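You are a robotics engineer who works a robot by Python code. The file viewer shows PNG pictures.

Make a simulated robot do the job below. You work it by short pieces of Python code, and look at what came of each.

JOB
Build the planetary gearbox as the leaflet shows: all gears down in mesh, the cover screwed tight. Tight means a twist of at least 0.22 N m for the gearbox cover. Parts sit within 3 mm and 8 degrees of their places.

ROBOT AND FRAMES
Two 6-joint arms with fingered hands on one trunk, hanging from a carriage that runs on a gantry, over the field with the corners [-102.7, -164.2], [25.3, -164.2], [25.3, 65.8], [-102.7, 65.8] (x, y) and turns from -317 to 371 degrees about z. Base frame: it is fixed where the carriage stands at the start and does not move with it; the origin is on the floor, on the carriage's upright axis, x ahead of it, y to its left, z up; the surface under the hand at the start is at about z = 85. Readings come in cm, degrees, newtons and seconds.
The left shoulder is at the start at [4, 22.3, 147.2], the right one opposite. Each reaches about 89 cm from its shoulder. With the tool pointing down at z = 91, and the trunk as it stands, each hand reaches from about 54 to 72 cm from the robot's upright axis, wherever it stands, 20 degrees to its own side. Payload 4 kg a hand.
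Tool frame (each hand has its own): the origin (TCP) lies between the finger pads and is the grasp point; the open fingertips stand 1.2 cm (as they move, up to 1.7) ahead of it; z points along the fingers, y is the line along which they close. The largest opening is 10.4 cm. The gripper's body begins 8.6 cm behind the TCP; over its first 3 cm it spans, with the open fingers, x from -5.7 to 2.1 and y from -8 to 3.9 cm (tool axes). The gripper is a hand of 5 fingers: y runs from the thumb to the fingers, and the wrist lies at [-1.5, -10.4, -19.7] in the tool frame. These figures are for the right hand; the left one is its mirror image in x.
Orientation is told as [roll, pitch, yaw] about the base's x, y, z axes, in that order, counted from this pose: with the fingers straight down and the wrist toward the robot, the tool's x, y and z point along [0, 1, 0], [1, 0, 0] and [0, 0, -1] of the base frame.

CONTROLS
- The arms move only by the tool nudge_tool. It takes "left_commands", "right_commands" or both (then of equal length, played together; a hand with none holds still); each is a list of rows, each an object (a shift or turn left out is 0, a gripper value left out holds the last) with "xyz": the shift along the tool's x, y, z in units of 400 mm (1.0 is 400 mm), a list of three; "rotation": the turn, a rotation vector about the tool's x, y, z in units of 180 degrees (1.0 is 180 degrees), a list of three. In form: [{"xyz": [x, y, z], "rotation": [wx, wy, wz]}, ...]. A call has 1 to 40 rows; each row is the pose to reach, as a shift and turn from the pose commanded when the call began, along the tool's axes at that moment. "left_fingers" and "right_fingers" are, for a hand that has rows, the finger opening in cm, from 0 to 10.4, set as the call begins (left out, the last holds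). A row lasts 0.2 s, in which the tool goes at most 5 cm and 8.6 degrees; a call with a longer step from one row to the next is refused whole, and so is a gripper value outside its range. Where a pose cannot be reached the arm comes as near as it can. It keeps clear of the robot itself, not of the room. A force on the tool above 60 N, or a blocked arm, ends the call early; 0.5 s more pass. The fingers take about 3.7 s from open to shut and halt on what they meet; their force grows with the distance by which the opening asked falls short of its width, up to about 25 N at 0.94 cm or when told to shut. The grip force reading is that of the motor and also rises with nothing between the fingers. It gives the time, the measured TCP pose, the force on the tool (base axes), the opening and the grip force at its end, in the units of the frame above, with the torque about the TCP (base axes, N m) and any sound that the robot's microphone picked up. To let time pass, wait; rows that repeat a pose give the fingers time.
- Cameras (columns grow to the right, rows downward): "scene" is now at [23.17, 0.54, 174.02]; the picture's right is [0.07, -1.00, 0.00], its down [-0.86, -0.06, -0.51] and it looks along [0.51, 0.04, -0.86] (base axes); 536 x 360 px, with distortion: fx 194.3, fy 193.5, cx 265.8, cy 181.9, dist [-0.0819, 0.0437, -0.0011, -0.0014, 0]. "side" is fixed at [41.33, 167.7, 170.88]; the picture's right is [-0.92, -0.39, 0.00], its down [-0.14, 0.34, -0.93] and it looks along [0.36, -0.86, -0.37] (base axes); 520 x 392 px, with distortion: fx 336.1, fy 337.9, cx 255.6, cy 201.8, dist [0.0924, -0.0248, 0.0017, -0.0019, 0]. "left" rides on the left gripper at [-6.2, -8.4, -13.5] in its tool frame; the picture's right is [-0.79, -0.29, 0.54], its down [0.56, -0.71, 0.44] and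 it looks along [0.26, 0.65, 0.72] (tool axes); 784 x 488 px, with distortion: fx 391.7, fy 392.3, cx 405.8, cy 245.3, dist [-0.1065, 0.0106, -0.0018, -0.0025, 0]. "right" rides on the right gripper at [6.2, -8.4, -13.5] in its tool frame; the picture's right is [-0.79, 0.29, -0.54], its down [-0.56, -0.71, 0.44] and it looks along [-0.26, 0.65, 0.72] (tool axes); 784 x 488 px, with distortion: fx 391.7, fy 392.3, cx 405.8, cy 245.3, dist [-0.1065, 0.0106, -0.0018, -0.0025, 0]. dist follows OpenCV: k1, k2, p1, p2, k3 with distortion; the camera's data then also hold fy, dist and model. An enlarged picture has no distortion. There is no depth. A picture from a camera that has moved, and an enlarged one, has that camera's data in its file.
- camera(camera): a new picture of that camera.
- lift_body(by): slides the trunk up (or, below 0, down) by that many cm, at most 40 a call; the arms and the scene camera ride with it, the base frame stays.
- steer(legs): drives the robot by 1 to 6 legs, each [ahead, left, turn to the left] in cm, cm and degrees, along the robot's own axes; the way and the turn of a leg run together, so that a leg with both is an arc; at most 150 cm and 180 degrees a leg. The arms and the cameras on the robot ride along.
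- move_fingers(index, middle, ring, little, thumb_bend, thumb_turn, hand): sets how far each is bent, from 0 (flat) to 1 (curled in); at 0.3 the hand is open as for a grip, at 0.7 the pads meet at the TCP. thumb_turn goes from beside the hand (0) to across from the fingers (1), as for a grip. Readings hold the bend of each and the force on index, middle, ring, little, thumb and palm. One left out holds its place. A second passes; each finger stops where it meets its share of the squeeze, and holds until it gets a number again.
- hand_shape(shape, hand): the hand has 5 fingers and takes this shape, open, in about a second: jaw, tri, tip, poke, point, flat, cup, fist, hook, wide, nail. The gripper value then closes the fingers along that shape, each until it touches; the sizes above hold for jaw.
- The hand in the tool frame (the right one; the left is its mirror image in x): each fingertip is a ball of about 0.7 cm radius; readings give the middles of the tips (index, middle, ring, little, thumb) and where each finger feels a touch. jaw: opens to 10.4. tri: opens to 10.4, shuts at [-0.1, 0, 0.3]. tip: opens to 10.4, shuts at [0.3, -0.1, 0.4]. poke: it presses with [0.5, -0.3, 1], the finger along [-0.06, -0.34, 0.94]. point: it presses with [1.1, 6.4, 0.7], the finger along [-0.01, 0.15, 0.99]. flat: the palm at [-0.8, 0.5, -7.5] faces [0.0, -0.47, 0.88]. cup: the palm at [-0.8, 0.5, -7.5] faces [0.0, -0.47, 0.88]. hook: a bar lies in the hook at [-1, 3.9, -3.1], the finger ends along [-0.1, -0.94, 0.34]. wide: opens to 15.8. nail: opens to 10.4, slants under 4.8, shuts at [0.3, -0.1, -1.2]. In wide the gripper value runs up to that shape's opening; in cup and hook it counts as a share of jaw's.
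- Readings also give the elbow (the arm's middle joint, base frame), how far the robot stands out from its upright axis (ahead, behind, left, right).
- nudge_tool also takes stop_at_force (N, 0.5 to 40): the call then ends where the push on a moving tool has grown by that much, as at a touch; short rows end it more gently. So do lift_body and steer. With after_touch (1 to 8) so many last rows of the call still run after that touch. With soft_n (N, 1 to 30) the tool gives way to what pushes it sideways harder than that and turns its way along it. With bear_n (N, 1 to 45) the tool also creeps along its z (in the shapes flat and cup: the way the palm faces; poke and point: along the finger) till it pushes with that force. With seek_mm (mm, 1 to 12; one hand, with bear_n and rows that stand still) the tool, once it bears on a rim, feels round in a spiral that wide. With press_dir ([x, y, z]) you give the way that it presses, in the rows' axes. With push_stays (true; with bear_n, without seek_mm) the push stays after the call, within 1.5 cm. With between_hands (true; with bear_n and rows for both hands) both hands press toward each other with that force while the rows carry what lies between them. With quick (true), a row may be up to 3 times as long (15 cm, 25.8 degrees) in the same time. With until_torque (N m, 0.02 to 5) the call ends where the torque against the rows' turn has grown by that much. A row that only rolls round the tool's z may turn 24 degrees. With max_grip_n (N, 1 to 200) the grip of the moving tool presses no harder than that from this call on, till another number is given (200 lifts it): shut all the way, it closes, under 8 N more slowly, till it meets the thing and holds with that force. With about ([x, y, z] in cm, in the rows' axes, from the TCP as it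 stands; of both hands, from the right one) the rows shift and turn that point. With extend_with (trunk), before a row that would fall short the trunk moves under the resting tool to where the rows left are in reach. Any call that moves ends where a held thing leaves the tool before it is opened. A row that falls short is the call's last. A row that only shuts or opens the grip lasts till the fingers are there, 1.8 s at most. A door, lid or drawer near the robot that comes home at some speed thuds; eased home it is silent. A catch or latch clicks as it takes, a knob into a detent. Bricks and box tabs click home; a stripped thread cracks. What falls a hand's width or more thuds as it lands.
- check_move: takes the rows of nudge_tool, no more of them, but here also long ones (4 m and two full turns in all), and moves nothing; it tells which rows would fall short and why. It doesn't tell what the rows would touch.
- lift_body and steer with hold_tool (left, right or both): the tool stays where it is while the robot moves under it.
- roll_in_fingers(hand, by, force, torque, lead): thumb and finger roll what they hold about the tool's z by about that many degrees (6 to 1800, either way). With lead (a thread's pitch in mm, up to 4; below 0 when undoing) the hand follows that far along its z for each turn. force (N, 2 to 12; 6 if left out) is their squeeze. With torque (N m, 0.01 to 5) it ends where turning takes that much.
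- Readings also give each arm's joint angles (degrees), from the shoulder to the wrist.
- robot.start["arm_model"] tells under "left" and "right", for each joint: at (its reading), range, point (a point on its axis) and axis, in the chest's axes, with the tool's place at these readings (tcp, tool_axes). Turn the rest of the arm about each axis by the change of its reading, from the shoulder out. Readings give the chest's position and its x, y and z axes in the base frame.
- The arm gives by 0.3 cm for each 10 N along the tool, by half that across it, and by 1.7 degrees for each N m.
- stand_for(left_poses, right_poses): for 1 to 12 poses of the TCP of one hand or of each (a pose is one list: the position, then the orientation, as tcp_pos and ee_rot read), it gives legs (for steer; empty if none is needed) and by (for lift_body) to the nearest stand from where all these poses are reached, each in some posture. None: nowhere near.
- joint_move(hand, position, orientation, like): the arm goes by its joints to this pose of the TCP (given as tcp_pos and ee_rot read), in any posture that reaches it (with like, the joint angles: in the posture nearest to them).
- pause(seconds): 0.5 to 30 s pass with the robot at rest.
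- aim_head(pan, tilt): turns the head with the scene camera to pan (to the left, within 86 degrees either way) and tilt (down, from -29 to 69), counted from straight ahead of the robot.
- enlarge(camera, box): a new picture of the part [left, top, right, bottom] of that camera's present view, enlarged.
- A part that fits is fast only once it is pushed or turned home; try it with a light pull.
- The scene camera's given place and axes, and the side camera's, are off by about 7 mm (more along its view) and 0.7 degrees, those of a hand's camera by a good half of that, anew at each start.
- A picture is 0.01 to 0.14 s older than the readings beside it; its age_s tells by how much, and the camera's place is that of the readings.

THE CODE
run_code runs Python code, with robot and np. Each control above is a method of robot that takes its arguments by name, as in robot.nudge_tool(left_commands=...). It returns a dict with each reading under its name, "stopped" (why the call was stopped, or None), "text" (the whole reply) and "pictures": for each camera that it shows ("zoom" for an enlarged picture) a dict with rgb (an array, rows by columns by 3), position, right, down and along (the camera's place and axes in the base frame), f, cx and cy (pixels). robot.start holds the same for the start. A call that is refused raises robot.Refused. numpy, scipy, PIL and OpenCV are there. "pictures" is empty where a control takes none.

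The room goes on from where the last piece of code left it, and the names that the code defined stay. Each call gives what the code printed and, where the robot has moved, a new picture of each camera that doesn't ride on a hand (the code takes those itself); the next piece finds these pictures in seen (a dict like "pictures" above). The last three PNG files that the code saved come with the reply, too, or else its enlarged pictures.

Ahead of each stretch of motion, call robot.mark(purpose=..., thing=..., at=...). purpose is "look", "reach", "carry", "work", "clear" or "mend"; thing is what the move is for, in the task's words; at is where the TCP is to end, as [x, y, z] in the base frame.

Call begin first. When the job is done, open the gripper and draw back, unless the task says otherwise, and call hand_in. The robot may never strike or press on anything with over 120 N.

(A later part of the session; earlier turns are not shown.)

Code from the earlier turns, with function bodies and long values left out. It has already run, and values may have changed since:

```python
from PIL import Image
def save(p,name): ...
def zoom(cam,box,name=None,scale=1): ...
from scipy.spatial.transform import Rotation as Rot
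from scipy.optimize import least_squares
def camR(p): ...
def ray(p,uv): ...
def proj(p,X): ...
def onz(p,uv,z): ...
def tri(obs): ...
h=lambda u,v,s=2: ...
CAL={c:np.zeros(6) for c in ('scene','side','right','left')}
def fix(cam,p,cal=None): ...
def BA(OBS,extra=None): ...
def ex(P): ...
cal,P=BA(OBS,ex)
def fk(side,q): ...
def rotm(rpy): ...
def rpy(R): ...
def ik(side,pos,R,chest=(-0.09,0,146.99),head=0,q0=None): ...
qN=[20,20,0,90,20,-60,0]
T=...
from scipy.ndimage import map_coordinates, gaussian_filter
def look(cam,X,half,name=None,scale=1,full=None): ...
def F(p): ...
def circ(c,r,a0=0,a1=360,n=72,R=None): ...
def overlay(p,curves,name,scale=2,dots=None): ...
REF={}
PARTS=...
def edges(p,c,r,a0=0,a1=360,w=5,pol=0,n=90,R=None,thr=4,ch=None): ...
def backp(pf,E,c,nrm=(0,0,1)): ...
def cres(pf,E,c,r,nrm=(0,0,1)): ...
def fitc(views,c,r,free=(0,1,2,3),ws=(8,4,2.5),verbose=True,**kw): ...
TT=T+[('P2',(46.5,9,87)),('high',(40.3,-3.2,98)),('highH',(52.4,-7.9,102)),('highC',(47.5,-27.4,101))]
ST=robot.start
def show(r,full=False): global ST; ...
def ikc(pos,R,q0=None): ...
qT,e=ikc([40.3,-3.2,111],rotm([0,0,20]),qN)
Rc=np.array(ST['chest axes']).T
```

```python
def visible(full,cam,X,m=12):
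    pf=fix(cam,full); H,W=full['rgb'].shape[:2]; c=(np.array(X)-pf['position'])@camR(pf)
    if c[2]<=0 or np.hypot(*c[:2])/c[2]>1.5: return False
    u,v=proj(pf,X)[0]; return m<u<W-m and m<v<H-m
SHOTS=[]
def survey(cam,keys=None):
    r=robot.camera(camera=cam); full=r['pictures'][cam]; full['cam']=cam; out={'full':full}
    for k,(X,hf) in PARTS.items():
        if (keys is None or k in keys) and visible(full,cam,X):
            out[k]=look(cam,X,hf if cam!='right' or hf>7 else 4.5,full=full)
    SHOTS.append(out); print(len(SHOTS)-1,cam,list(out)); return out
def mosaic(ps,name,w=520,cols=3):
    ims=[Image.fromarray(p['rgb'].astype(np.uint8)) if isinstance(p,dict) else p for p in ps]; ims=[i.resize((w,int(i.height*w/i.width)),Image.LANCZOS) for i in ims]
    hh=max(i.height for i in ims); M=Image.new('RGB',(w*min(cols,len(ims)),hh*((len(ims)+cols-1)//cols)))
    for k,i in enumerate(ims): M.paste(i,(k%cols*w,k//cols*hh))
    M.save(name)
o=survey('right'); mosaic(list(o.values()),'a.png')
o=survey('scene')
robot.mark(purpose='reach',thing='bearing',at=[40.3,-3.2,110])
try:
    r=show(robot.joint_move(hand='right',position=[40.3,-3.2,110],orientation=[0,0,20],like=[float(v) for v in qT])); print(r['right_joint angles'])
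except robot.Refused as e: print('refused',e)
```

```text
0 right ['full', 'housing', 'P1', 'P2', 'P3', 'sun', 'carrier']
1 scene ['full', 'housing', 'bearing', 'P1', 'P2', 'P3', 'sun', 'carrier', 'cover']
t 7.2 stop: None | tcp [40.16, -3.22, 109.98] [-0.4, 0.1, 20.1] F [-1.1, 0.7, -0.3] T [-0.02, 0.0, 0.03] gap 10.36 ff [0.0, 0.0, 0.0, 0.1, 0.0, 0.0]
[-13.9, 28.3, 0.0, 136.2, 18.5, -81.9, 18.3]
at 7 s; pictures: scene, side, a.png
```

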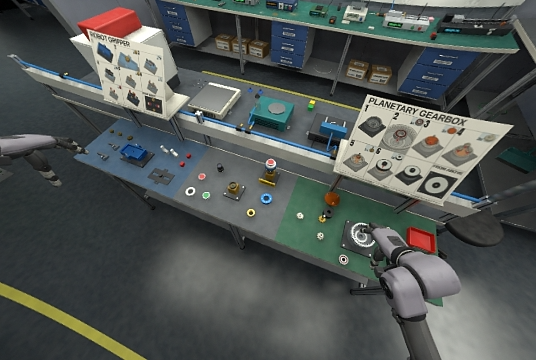

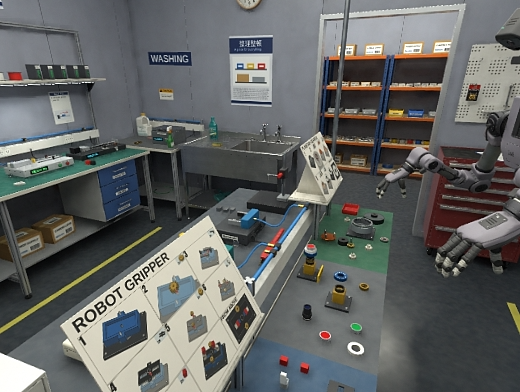

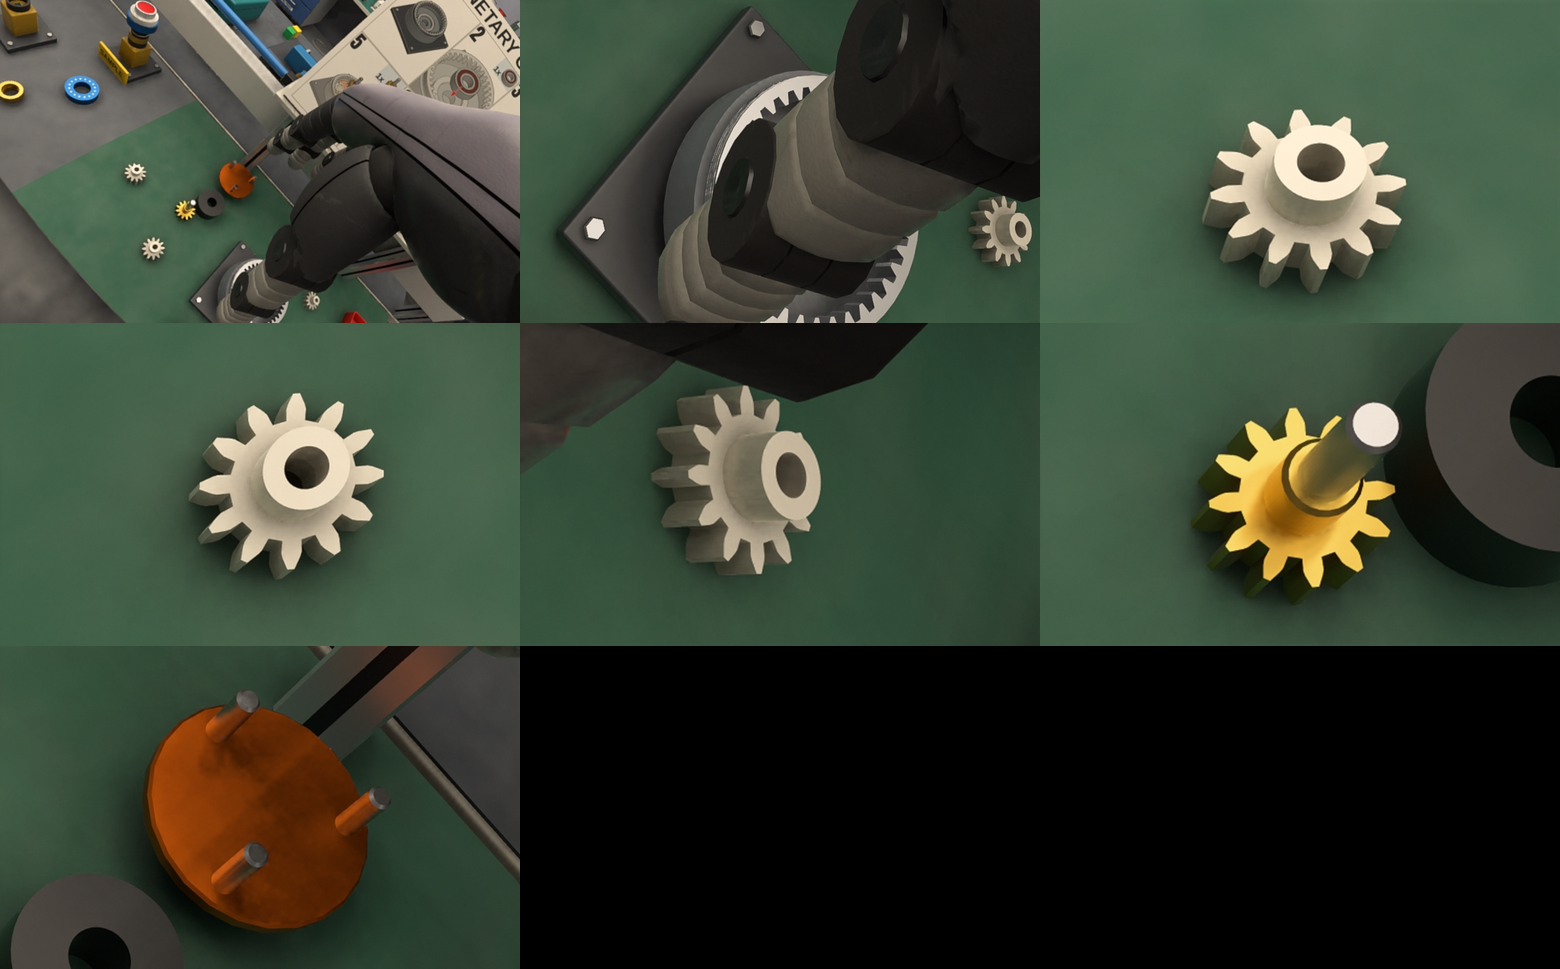

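```python
o=survey('right')
robot.mark(purpose='reach',thing='bearing',at=[40.2,-3.2,98])
r=show(robot.hand_shape(shape='tri',hand='right')); print(r['right_bend'],r['right_fingertips'])
r=show(robot.lift_body(by=-12)); print(r['chest position'])
o=survey('right'); mosaic(list(o.values()),'a.png')
o=survey('scene')
look('side',np.array(r['right_tcp_pos'])+[0,0,3],14,'b.png',2)
look('scene',np.array(r['right_tcp_pos'])+[0,0,0],20,'c.png',2);
```

```text
2 right ['full', 'housing', 'bearing', 'P1', 'P2', 'P3', 'sun', 'carrier']
t 8.2 stop: None | tcp [40.14, -3.2, 109.97] [-0.4, 0.1, 20.1] F [-0.8, 0.3, -0.3] T [-0.01, -0.01, 0.01] gap 10.39 ff [0.0, 0.0, 0.1, 0.1, 0.0, 0.1]
[0.3, 0.3, 0.93, 0.92, 0.3, 0.98] [[1.15, 5.8, 0.32], [-1.04, 5.92, 0.4], [-2.62, -0.68, -5.22], [-4.21, -0.92, -5.6], [0.04, -5.93, 0.24]]
t 10.2 stop: None | tcp [40.37, -3.23, 98.14] [-0.3, 0.1, 20.1] F [0.2, 0.2, 0.6] T [-0.01, 0.0, 0.0] gap 10.39 ff [0.0, 0.0, 0.0, 0.2, 0.1, 0.0]
[-6.91, 16.09, 135.08]
3 right ['full', 'housing', 'bearing', 'P1', 'P2', 'P3', 'sun', 'carrier']
4 scene ['full', 'housing', 'bearing', 'P1', 'P2', 'P3', 'sun', 'carrier', 'cover']
at 10 s; pictures: scene, side, a.png, b.png, c.png
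```

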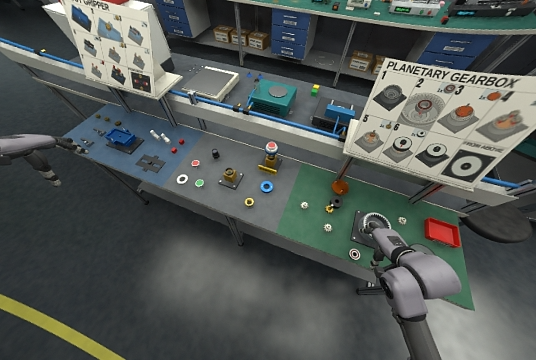

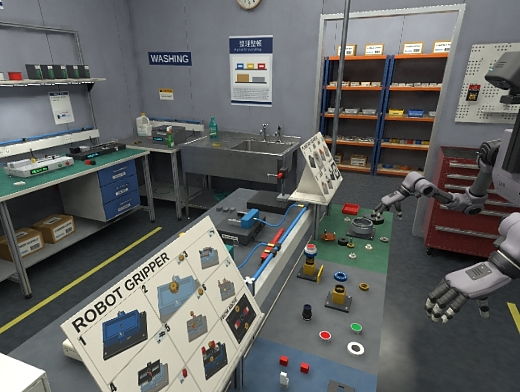

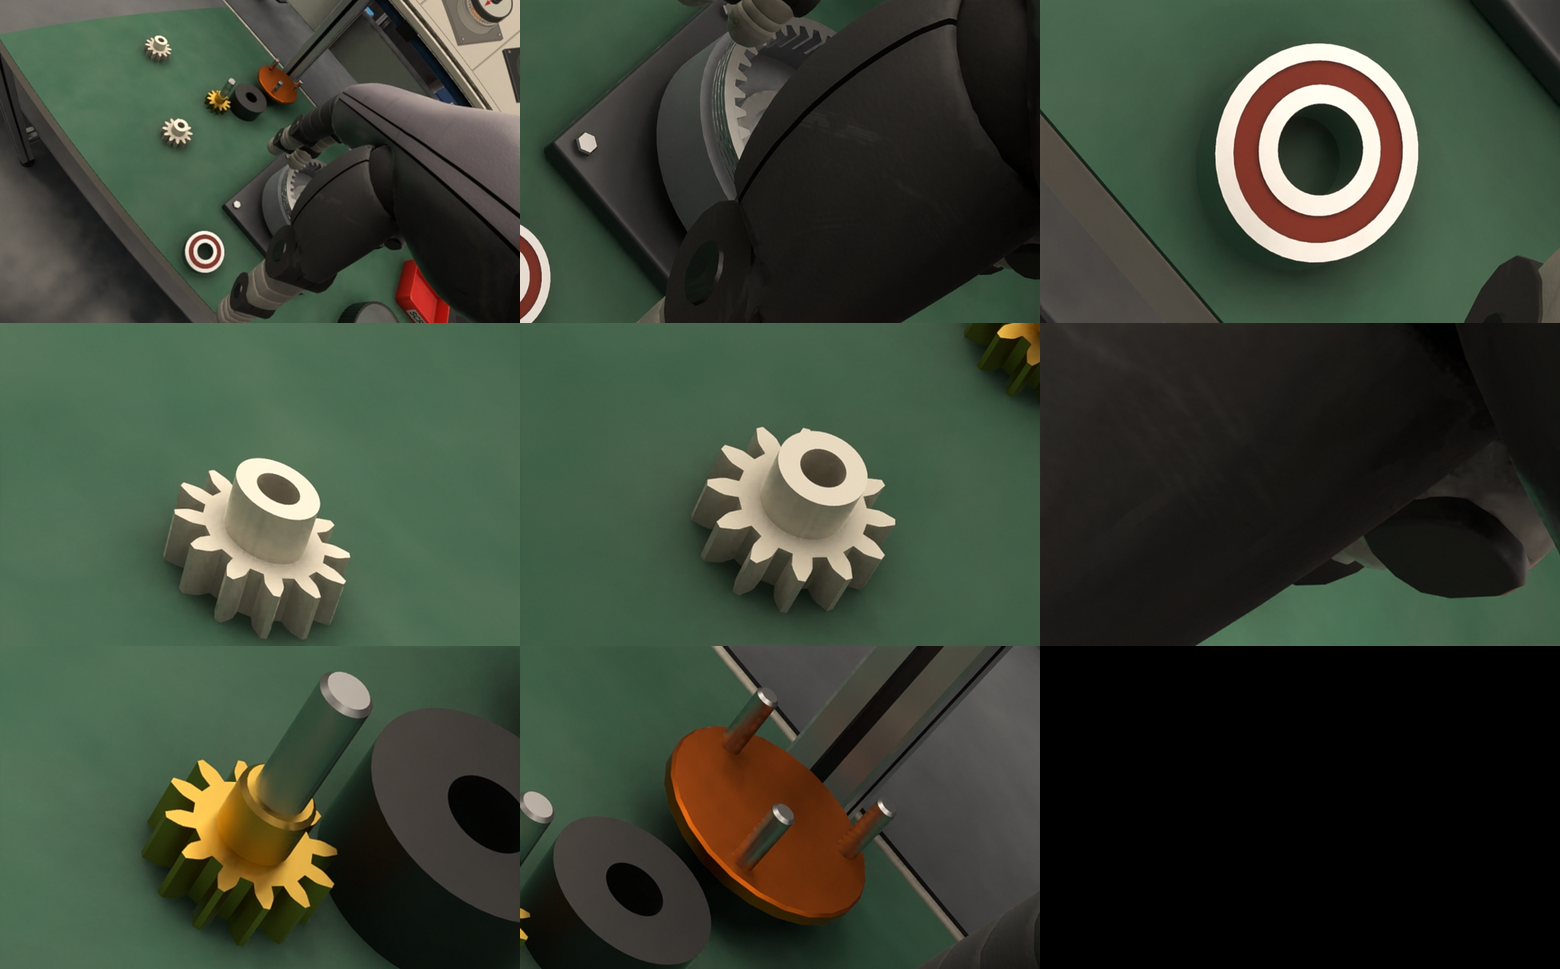

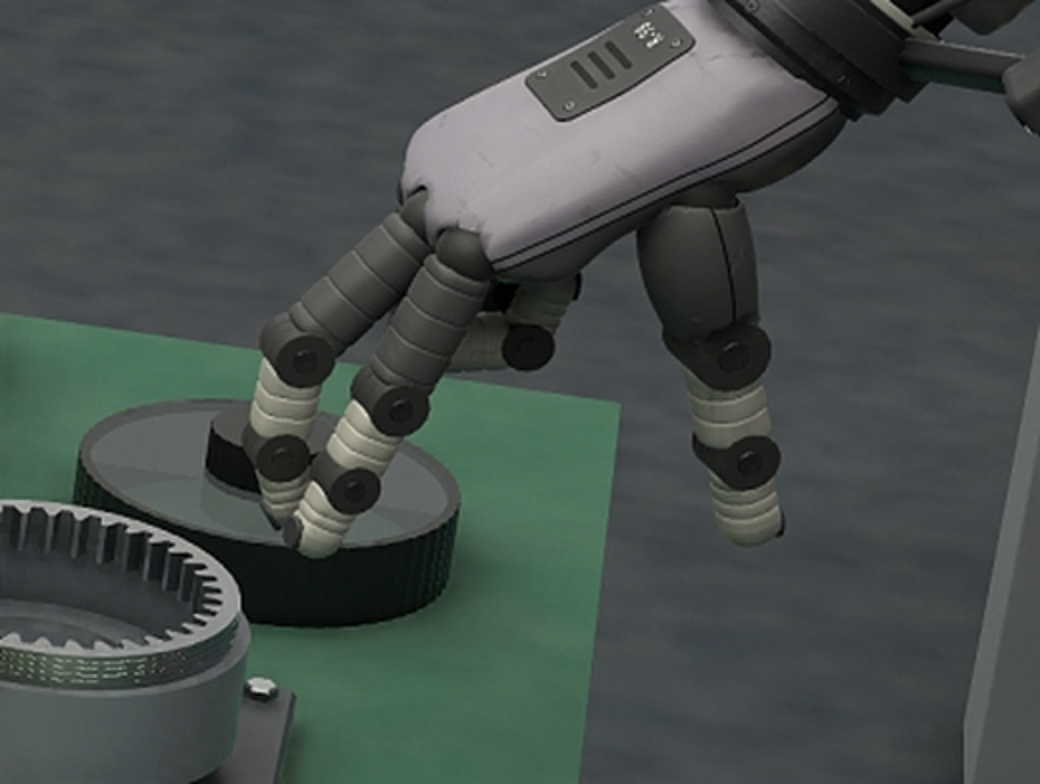

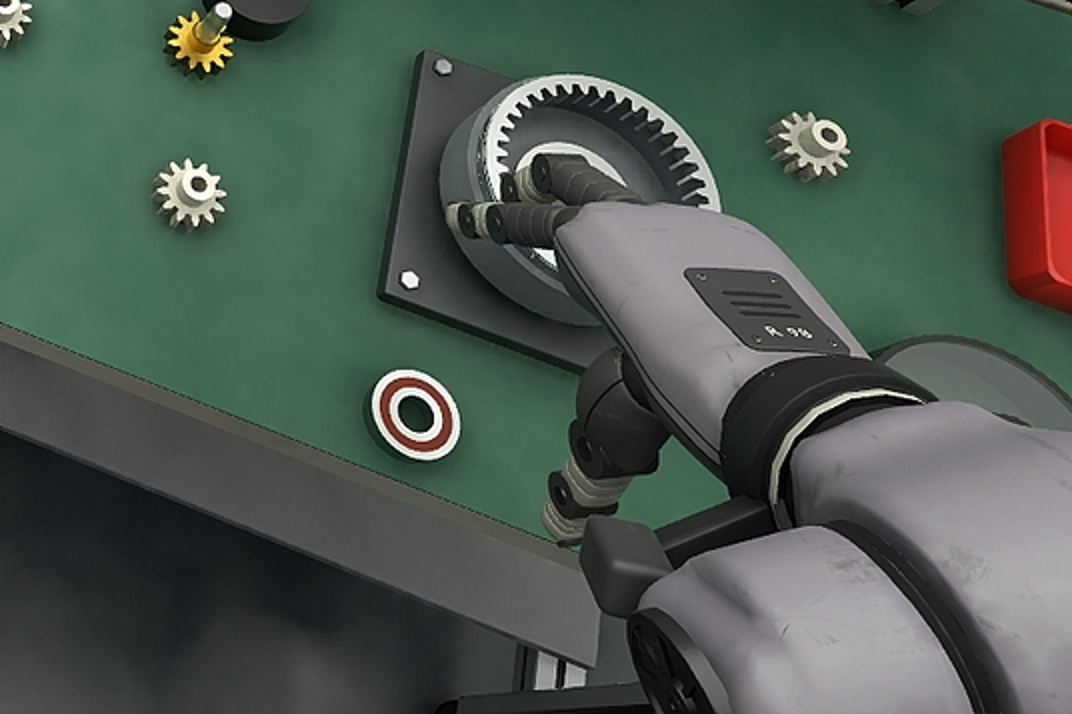

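```python
P['P2']=onz(F(SHOTS[0]['P2']),(306*784/520,144*784/520),87.29); P['seat']=np.array([52.394,-7.93,88.956]); print(P['P2'])
FEAT={'P1':('P1',.42,1),'P2':('P2',.42,1),'P3':('P3',.42,1),'bearing':('bearing',.85,1),'seat':('housing',2.01,1),'sun top':('sun',.4,-1),'cover':('cover',.57,1),
      'bolt FL':('housing',.38,-1),'bolt FR':('housing',.38,-1),'bolt NL':('housing',.38,-1),'bolt NR':('housing',.38,-1),'stand':('carrier',.9,1)}
def find(p,X,r,pol,rng=0.6,step=0.04,ch=None,a0=0,a1=360):
    """coarse search then edge fit of a level circle at height X[2] in one picture"""
    g=p['rgb'].astype(float); g=g.mean(2) if ch is None else g@np.array(ch,float)
    pf=F(p); ppc=pf['f']/((np.array(X)-pf['position'])@pf['along']); g=gaussian_filter(g,max(.7,ppc*step*.5)); d=max(0.07,1.2/ppc)
    u0=proj(pf,X)[0]; A=proj(pf,circ(X,r-d,a0,a1,n=36))-u0; B=proj(pf,circ(X,r+d,a0,a1,n=36))-u0
    s=np.arange(-rng,rng+1e-6,step); C=np.array([[X[0]+a,X[1]+b,X[2]] for a in s for b in s]); U=proj(pf,C)
    sm=lambda O:map_coordinates(g,[(U[:,None,1]+O[None,:,1]),(U[:,None,0]+O[None,:,0])],order=1,mode='nearest')
    D=(sm(B)-sm(A))*pol; sc=(np.sign(D)*np.sqrt(np.abs(D))).mean(1); c=C[sc.argmax()]
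    x,Es=fitc([p],c,r,free=(0,1,3),ws=(max(2,ppc*.08),2),pol=pol,verbose=False,n=48,thr=2,ch=ch,a0=a0,a1=a1)
    e=cres(pf,Es[0][1],x[:3],x[3]); return x,(np.abs(e)<0.7).sum()/48
ALL=[]  # (shot id, cam, pic, name, uv, sigma)
def addobs(sid,shot,keys=None):
    msg=[]
    for n,(k,rr,pol) in FEAT.items():
        if k not in shot or (keys and n not in keys): continue
        p=shot[k]
        try: x,ql=find(p,P[n],rr,pol)
        except Exception as e: continue
        ok=ql>(0.8 if 'bolt' not in n else 0.45) and abs(x[3]-rr)<0.06
        msg.append(f"{n}{'' if ok else '(x)'} r{x[3]:.2f} q{ql:.1f} d{np.linalg.norm(x[:2]-P[n][:2]):.2f}")
        if ok: ALL.append((sid,p['cam'],p,n,proj(F(p),x[:3])[0],0.3 if 'bolt' not in n else 0.5))
    print(sid,' | '.join(msg))
for i,c in enumerate(('scene','side','right')): addobs('ref'+c,{k:v[i] for k,v in REF.items() if len(v)>i})
for i,s in enumerate(SHOTS): addobs(i,s)
```

```text
[47.11  8.73 87.29]
refscene P1 r0.41 q1.0 d0.03 | P2 r0.41 q1.0 d0.30 | P3 r0.41 q1.0 d0.05 | bearing r0.84 q1.0 d0.04 | seat r2.02 q1.0 d0.04 | sun top r0.40 q1.0 d0.01 | cover r0.61 q1.0 d0.05 | bolt FL r0.38 q1.0 d0.02 | bolt FR r0.38 q1.0 d0.05 | bolt NL r0.38 q1.0 d0.06 | bolt NR r0.39 q1.0 d0.09
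refside P1 r0.40 q1.0 d0.06 | P2 r0.40 q1.0 d0.31 | P3 r0.40 q1.0 d0.22 | bearing r0.84 q1.0 d0.05 | seat(x) r1.99 q0.3 d0.61 | sun top(x) r0.39 q0.8 d0.03 | cover r0.60 q1.0 d0.04 | bolt FL r0.38 q0.8 d0.01 | bolt FR(x) r0.33 q0.4 d0.47 | bolt NL(x) r0.49 q0.7 d0.09 | bolt NR(x) r0.47 q0.6 d0.15 | stand r0.94 q0.8 d0.07
refright P3 r0.41 q1.0 d0.01 | seat r2.01 q1.0 d0.01 | cover r0.61 q1.0 d0.01 | bolt FL r0.39 q0.5 d0.02 | bolt FR r0.39 q1.0 d0.02 | bolt NL r0.39 q0.8 d0.01 | bolt NR(x) r0.39 q0.2 d0.00 | stand r0.94 q1.0 d0.01
0 P1 r0.41 q1.0 d0.26 | P2 r0.42 q1.0 d0.02 | P3 r0.42 q1.0 d0.44 | sun top r0.40 q1.0 d0.29 | bolt FL r0.39 q1.0 d0.38 | bolt FR(x) r11597.77 q0.1 d11598.24 | bolt NL r0.39 q0.8 d0.36 | stand(x) r0.95 q0.6 d0.30
1 P1 r0.41 q1.0 d0.34 | P2 r0.41 q1.0 d0.36 | P3(x) r0.40 q0.2 d0.87 | bearing r0.84 q1.0 d0.36 | seat(x) r2.02 q0.5 d0.30 | sun top r0.40 q1.0 d0.30 | cover r0.61 q1.0 d0.41 | bolt FL r0.38 q1.0 d0.32 | bolt FR(x) r0.36 q0.3 d0.58 | bolt NL r0.39 q1.0 d0.38
2 P1 r0.41 q1.0 d0.20 | P2 r0.41 q1.0 d0.09 | bearing r0.85 q1.0 d0.22 | seat r2.01 q1.0 d0.19 | sun top r0.40 q1.0 d0.18 | bolt FL(x) r0.41 q0.3 d0.24 | bolt NL r0.39 q0.8 d0.24 | stand r0.94 q1.0 d0.18
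3 P1 r0.41 q1.0 d0.25 | P2 r0.42 q1.0 d0.22 | bearing r0.85 q1.0 d0.32 | seat(x) r2.47 q0.1 d0.92 | sun top r0.40 q1.0 d0.38 | bolt FL r0.40 q0.5 d0.32 | bolt NL r0.39 q0.8 d0.39 | stand r0.94 q1.0 d0.39
4 P1 r0.41 q1.0 d0.30 | P2 r0.41 q1.0 d0.26 | P3 r0.41 q1.0 d0.31 | bearing r0.84 q1.0 d0.34 | seat(x) r2.00 q0.1 d0.32 | sun top r0.40 q1.0 d0.26 | bolt FL r0.39 q0.9 d0.30 | bolt FR(x) r0.38 q0.3 d0.62 | bolt NL r0.38 q1.0 d0.36
at 10 s; pictures: none, as the robot has not moved
```

```python
def BA2(ALL,sp=0.03,sr=0.05,verbose=True):
    names=sorted({o[3] for o in ALL}); cams=['right','scene','side']; sids=sorted({o[0] for o in ALL if o[1]!='side'},key=str)
    Rs=np.array([camR(o[2]) for o in ALL]); Ps=np.array([o[2]['position'] for o in ALL],float); K=np.array([[o[2]['f'],o[2]['cx'],o[2]['cy']] for o in ALL]); UV=np.array([o[4] for o in ALL]); SG=np.array([o[5] for o in ALL])
    ci=np.array([cams.index(o[1]) for o in ALL]); ni=np.array([names.index(o[3]) for o in ALL]); si=np.array([sids.index(o[0]) if o[1]!='side' else -1 for o in ALL]); pre=np.array([o[0] in('refscene','refright') for o in ALL])
    n=len(names)
    def un(x): return x[:18].reshape(3,6),x[18:18+3*n].reshape(n,3),x[18+3*n:21+3*n],x[21+3*n:].reshape(-1,6)
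    def f(x):
        C,X,D,S=un(x); S2=np.r_[S,np.zeros((1,6))][si]
        Rd=Rot.from_rotvec(np.radians(S2[:,3:]+np.outer(pre,[0,0,D[2]]))).as_matrix()
        pos=Ps+np.einsum('nij,nj->ni',Rs,C[ci,:3]); pos=pos+S2[:,:3]+pre[:,None]*(np.array([D[0],D[1],0])+np.radians(D[2])*np.c_[-pos[:,1],pos[:,0]-50,0*pre])
        R=Rd@Rs@Rot.from_rotvec(np.radians(C[ci,3:])).as_matrix()
        c=np.einsum('nji,nj->ni',R,X[ni]-pos); uv=c[:,:2]/c[:,2:]*K[:,:1]+K[:,1:]
        Pn=dict(zip(names,X)); b=[Pn['bolt '+k] for k in ('FL','FR','NR','NL')]
        ex=[(b[i][2]-b[0][2])/0.01 for i in (1,2,3)]+[(Pn['P1'][2]-Pn[k][2])/0.005 for k in('P2','P3')]+[(Pn['P1'][2]-Pn['bearing'][2]-1.2)/.02]+list((np.mean(b,0)-Pn['seat'])[:2]/.01)
        return np.r_[((uv-UV)/SG[:,None]).ravel(),(C/np.array([.27,.47,.47])[:,None]).ravel(),D/.3,(S[:,:3]/sp).ravel(),(S[:,3:]/sr).ravel(),ex]
    s=least_squares(f,np.r_[np.concatenate([CAL[c] for c in cams]),np.concatenate([P[k] for k in names]),np.zeros(3+6*len(sids))],loss='soft_l1',f_scale=2)
    C,X,D,S=un(s.x); sC,sX,sD,sS=un(np.sqrt(np.diag(np.linalg.inv(s.jac.T@s.jac))))
    if verbose:
        print('rms px/sig',np.sqrt(np.mean(s.fun[:2*len(ALL)]**2)),'drift',D,sD)
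        for c,a,b in zip(cams,C,sC): print(c,a,b)
        for c,a,b in zip(names,X,sX): print(c,a,b)
        for c,a in zip(sids,S): print('shot',c,a)
    return dict(zip(cams,C)),dict(zip(names,X))
cal,Pn=BA2(ALL)
```

```text
rms px/sig 0.614217017286783 drift [0.02 0.   0.05] [0.1  0.1  0.05]
right [-0.08 -0.1  -0.04  0.53  0.09  0.25] [0.21 0.22 0.22 0.09 0.08 0.1 ]
scene [ 0.17  0.05 -0.38  0.38  0.55  0.15] [0.22 0.23 0.23 0.09 0.08 0.11]
side [ 0.02  0.26  0.42 -0.47  0.19  0.1 ] [0.36 0.24 0.35 0.03 0.12 0.07]
P1 [53.12 20.68 87.71] [0.22 0.22 0.24]
P2 [47.08  8.95 87.72] [0.22 0.22 0.24]
P3 [ 61.66 -20.22  87.71] [0.24 0.24 0.24]
bearing [40.49 -3.1  86.51] [0.22 0.22 0.24]
bolt FL [58.55 -1.79 86.9 ] [0.23 0.23 0.24]
bolt FR [ 58.56 -13.77  86.9 ] [0.24 0.23 0.24]
bolt NL [46.59 -1.79 86.91] [0.22 0.22 0.24]
bolt NR [ 46.57 -13.8   86.9 ] [0.23 0.23 0.24]
cover [ 47.67 -27.13  89.44] [0.25 0.24 0.24]
seat [52.57 -7.79 89.32] [0.23 0.23 0.24]
stand [59.57  8.2  87.71] [0.22 0.22 0.24]
sun top [55.38 10.27 90.51] [0.22 0.22 0.24]
shot 0 [-0.03  0.01 -0.01  0.01  0.04 -0.  ]
shot 1 [ 0.01 -0.01 -0.01  0.01 -0.03  0.01]
shot 2 [-0.01 -0.01  0.09 -0.03 -0.03  0.04]
shot 3 [ 0.03  0.   -0.04 -0.   -0.02 -0.04]
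shot 4 [ 0.    0.01  0.01  0.01 -0.03  0.  ]
shot refright [ 0.02 -0.   -0.    0.03 -0.02  0.01]
shot refscene [-0.02  0.   -0.   -0.01  0.07 -0.02]
at 10 s; pictures: none, as the robot has not moved
```

```python
oldP=dict(P); CAL.update(cal); P.update(Pn)
for k in ('pinA','pinB','pinC'): P[k]=oldP[k]+P['stand']-oldP['stand']
from scipy.interpolate import PchipInterpolator
def pose(r=None):
    r=r or ST; return np.array(r['right_tcp_pos'],float),rotm(r['right_ee_rot'])
def mkrows(wps,v=3.5,w=6.5,n=None,hold=0,ease=True,frm=None):
    """wps: list of (pos, R or None). Smooth path, rows relative to the present pose."""
    p0,Rr=frm or pose(); K=[np.zeros(6)]; Rl=Rr
    for p,R in wps:
        Rl=Rl if R is None else R
        K.append(np.r_[Rr.T@(np.array(p)-p0),np.degrees(Rot.from_matrix(Rr.T@Rl).as_rotvec())])
    K=np.array(K); cost=lambda d:np.maximum(np.linalg.norm(d[:,:3],axis=1)/v,np.linalg.norm(d[:,3:],axis=1)/w)
    t=np.r_[0,np.cumsum(np.sqrt(cost(np.diff(K,axis=0)))+1e-6)]; D=PchipInterpolator(t,K)(np.linspace(0,t[-1],400))
    s=np.r_[0,np.cumsum(cost(np.diff(D,axis=0))+1e-12)]
    if n is None: n=max(2,int(np.ceil(s[-1]*(1.3 if ease else 1)))+(1 if ease else 0))
    u=np.arange(1,n+1)/n
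    if ease: u=.4*u+.6*(3*u**2-2*u**3)
    X=np.array([np.interp(u*s[-1],s,D[:,i]) for i in range(6)]).T
    rows=[{'xyz':(x[:3]/40).tolist(),'rotation':(x[3:]/180).tolist()} for x in X]
    return rows+[rows[-1]]*hold
def go(wps,fingers=None,v=3.5,w=6.5,n=None,hold=0,ease=True,check=False,**kw):
    rows=mkrows(wps,v,w,n,hold,ease)
    if check:
        c=robot.check_move(right_commands=rows); print(c['text']); return c
    if fingers is not None: kw['right_fingers']=fingers
    return show(robot.nudge_tool(right_commands=rows,**kw))
def still(n=1,fingers=None,**kw):
    if fingers is not None: kw['right_fingers']=fingers
    return show(robot.nudge_tool(right_commands=[{'xyz':[0,0,0]}]*n,**kw))
RY=lambda y:rotm([0,0,y])
tgt=[*P['bearing'][:2],88.6]
go([(tgt,RY(20))],check=True)
robot.mark(purpose='reach',thing='bearing',at=[float(x) for x in tgt])
r=go([(tgt,RY(20))],fingers=5.4,n=8); print(r['right_fingertips'],r['right_bend'],list(r['pictures']))
o=survey('right'); o2=survey('scene')
def tips(r=None):
    r=r or ST; p,R=pose(r); return p+np.array(r['right_fingertips'])@R.T
def ball(p,c,r=.7):
    d=c-F(p)['position']; d/=np.linalg.norm(d); a=np.cross(d,[0,0,1.]); a/=np.linalg.norm(a); return circ(c,r,R=np.c_[a,np.cross(d,a),d],n=40)
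def views(X,hr=4.5,hs=7,extra=(),ti=(0,1,4)):
    out=[]
    for cam,hf,nm in (('right',hr,'a'),('scene',hs,'b'),('side',hs,'c')):
        p=look(cam,X,hf); overlay(p,[ball(p,tips()[i]) for i in ti]+list(extra),nm+'.png',1.4 if cam=='right' else 2); out.append(p)
    return out
V=views(np.array(tgt)-[0,0,1],hr=7)
```

```text
every row is in reach
right fingertips at the last pose, as now bent (base frame): [[45.5, 0.0, 88.2], [46.3, -1.9, 88.1], [40.6, -5.7, 93.9], [40.9, -7.3, 94.5], [34.8, -5.1, 88.2]]
t 12.0 stop: None | tcp [40.49, -3.05, 88.42] [0.2, -0.2, 20.0] F [-0.3, 0.6, 0.4] T [0.0, -0.02, -0.01] gap 5.37 ff [0.0, 0.1, 0.1, 0.0, 0.0, 0.0]
   > right joints allow a turn about the tool's z of: [120.0, -110.0]
[[0.9, 3.42, 0.38], [-0.99, 3.43, 0.41], [-2.6, -0.64, -5.45], [-4.14, -1.0, -6.07], [0.01, -3.47, 0.28]] [0.49, 0.49, 0.95, 0.96, 0.5, 1.0] []
5 right ['full', 'housing', 'bearing', 'P2', 'P3', 'sun', 'carrier']
6 scene ['full', 'housing', 'bearing', 'P1', 'P2', 'P3', 'sun', 'carrier', 'cover']
at 12 s; pictures: scene, side, a.png, b.png, c.png
```

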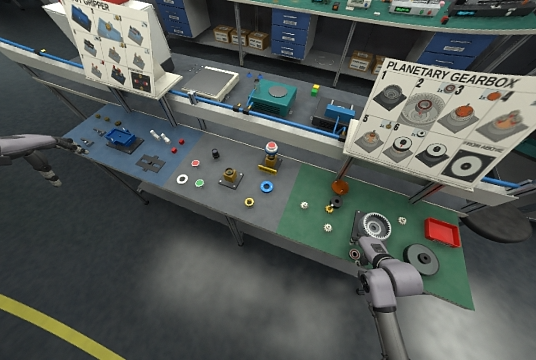

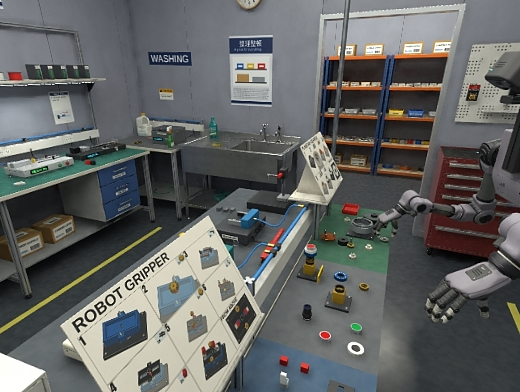

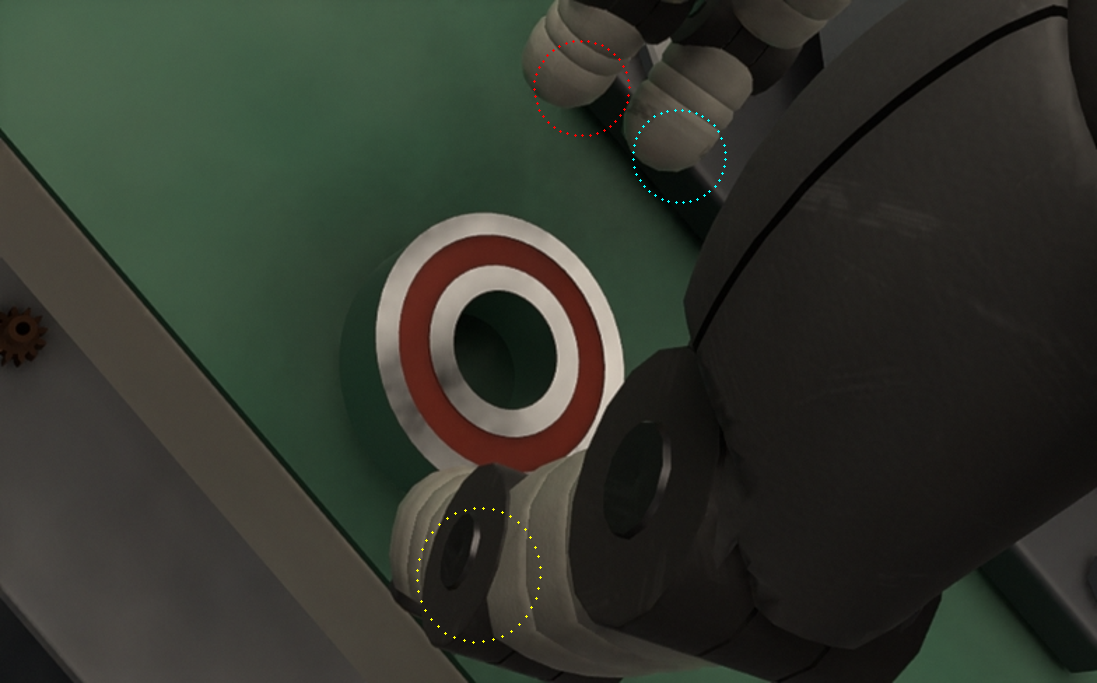

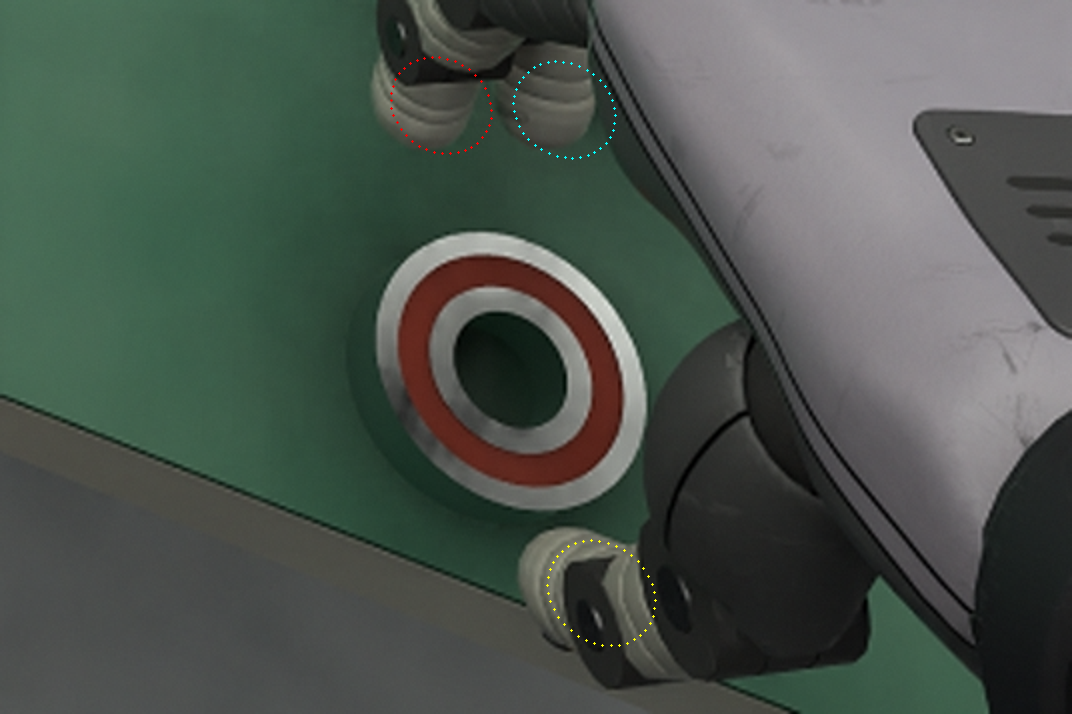

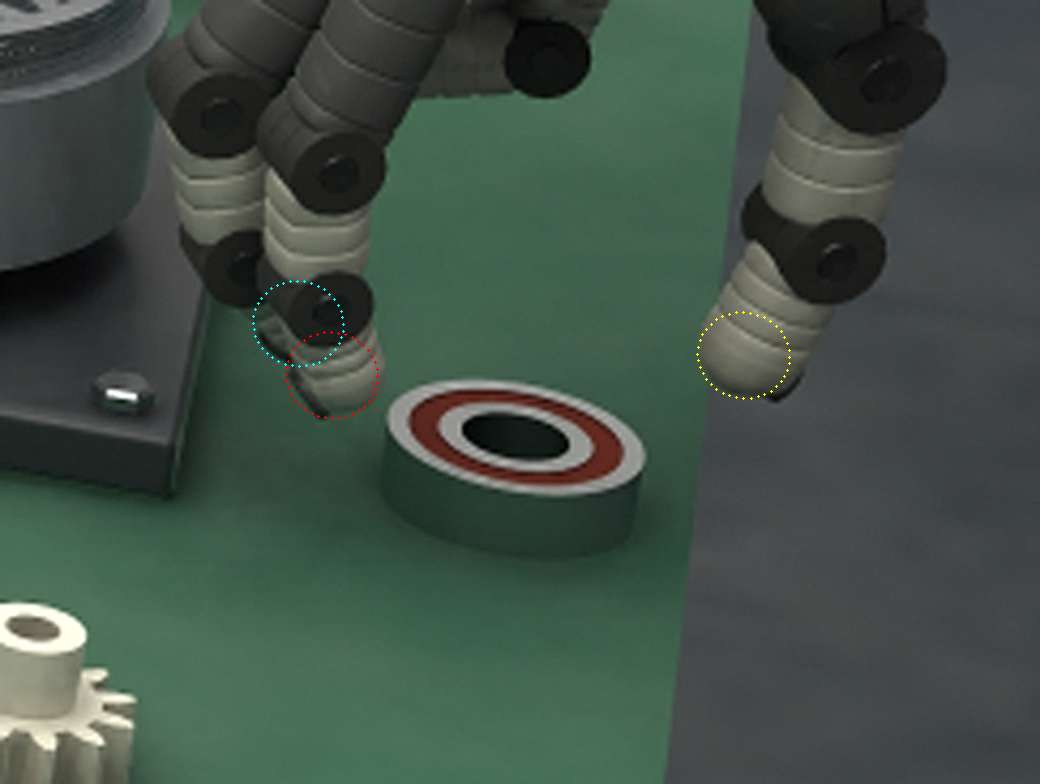

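```python
tp=tips()
CTRL=[(V[0],0,h(570,62,1.4)),(V[0],1,h(671,127,1.4)),(V[1],0,h(424,102)),(V[1],1,h(547,104)),(V[1],4,h(572,580)),(V[2],0,h(335,374)),(V[2],4,h(748,352))]
ds=[]
for i in (0,1,4):
    X,e=tri([(F(p),uv) for p,j,uv in CTRL if j==i]); print(i,X-tp[i],e)
f=lambda d:np.concatenate([np.cross(tp[j]+d-ray(F(p),uv)[0],ray(F(p),uv)[1]) for p,j,uv in CTRL])
s=least_squares(f,np.zeros(3)); print('delta',s.x,np.abs(s.fun).max()); delta=s.x
def shift_world(d):
    for p in V: CAL[p['cam']][:3]+=camR(p).T@d
    for k in P: P[k]=P[k]+d
shift_world(-delta); print(CAL); print(P)
addobs(5,SHOTS[5]); addobs(6,SHOTS[6])
X=onz(F(V[0]),h(18,338,1.4),0); print('thing below, if on floor',X)
look('right',onz(F(V[0]),h(18,338,1.4),40),12,'a.png');
```

```text
0 [-0.08  0.37  0.23] [0.05, 0.07, 0.04]
1 [-0.22  0.46  0.51] [0.02, 0.02]
4 [-0.06  0.53  0.32] [0.02, 0.02]
delta [-0.07  0.41  0.26] 0.09338138801016882
{'scene': array([ 0.58,  0.26, -0.2 ,  0.38,  0.55,  0.15]), 'side': array([ 0.12,  0.35,  0.9 , -0.47,  0.19,  0.1 ]), 'right': array([0.09, 0.3 , 0.2 , 0.53, 0.09, 0.25]), 'left': array([0., 0., 0., 0., 0., 0.])}
{'P1': array([53.19, 20.26, 87.45]), 'P3': array([ 61.73, -20.63,  87.45]), 'bearing': array([40.56, -3.51, 86.25]), 'bolt FL': array([58.63, -2.2 , 86.64]), 'bolt FR': array([ 58.64, -14.19,  86.64]), 'bolt NL': array([46.66, -2.21, 86.65]), 'bolt NR': array([ 46.64, -14.21,  86.64]), 'cover': array([ 47.74, -27.55,  89.18]), 'pinA': array([68.08, 10.69, 89.85]), 'pinB': array([69.41,  5.66, 89.85]), 'pinC': array([64.41,  7.03, 89.86]), 'stand': array([59.64,  7.78, 87.45]), 'sun top': array([55.45,  9.85, 90.25]), 'P2': array([47.15,  8.53, 87.46]), 'seat': array([52.64, -8.2 , 89.06])}
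5 P2 r0.41 q1.0 d0.05 | bearing r0.84 q1.0 d0.02 | seat(x) r2.00 q0.1 d0.60 | sun top(x) r0.50 q0.4 d0.17 | bolt NL(x) r0.37 q0.3 d0.16 | stand r0.94 q1.0 d0.06
6 P1 r0.41 q1.0 d0.06 | P2 r0.41 q1.0 d0.07 | P3 r0.41 q1.0 d0.07 | bearing r0.84 q1.0 d0.07 | seat r2.01 q1.0 d0.05 | sun top r0.40 q1.0 d0.06 | cover r0.61 q1.0 d0.09 | bolt FL r0.38 q0.9 d0.05 | bolt FR(x) r0.37 q0.4 d0.46 | bolt NL(x) r0.38 q0.3 d0.88 | bolt NR(x) r12.26 q0.0 d11.87 | stand(x) r0.95 q0.3 d0.10
thing below, if on floor [64.43  7.26  0.  ]
at 12 s; pictures: a.png
```

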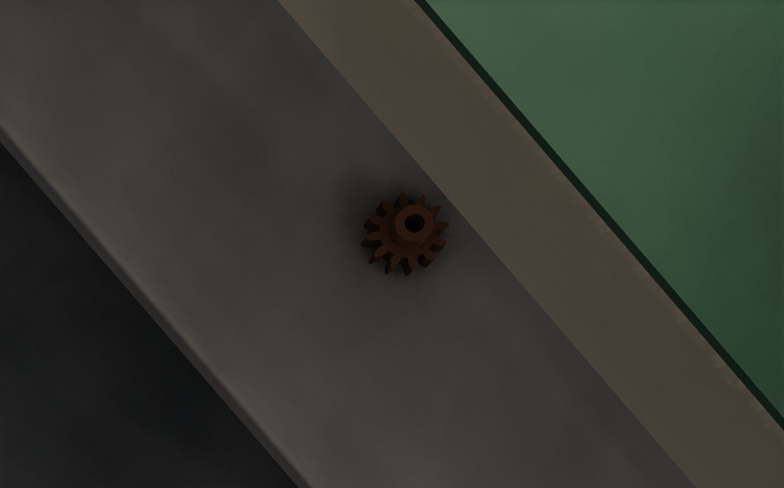

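```python
R=RY(20); tgt=np.r_[P['bearing'][:2],86.3]-R@np.array([-0.04,-0.08,0])
robot.mark(purpose='reach',thing='bearing',at=tgt.tolist())
r=go([(tgt+[0,0,1.1],R),(tgt,R)],v=1,stop_at_force=3)
r=still(1,fingers=0,max_grip_n=12); print(r['right_fingertips'],r['right_grasp_force'])
V=views(pose()[0]-[0,0,.3],hr=5)
```

```text
t 13.3 stop: None | tcp [40.57, -3.48, 86.36] [0.4, 0.3, 20.1] F [0.2, 0.1, -0.4] T [-0.02, -0.01, -0.03] gap 5.37 ff [0.0, 0.0, 0.1, 0.0, 0.0, 0.0]
   > right joints allow a turn about the tool's z of: [120.0, -110.0]
t 15.0 stop: None | tcp [40.56, -3.48, 86.35] [0.4, 0.2, 20.1] F [0.2, 0.2, -0.6] T [0.01, 0.01, 0.02] gap 3.21 ff [5.7, 2.9, 0.0, 0.1, 8.7, 0.0]
   > right_mean force: [0.08, 0.18, 0.16]
   > right_touch: [[0.54, 1.68, 0.42], [-0.81, 1.66, 0.43], -, -, [0.0, -2.19, 0.23]]
   > right joints allow a turn about the tool's z of: [120.0, -110.0]
[[0.72, 2.12, 0.36], [-1.02, 2.19, 0.4], [-2.57, -0.68, -6.04], [-4.18, -1.04, -6.42], [-0.12, -2.69, 0.28]] 9.2
at 15 s; pictures: scene, side, a.png, b.png, c.png
```

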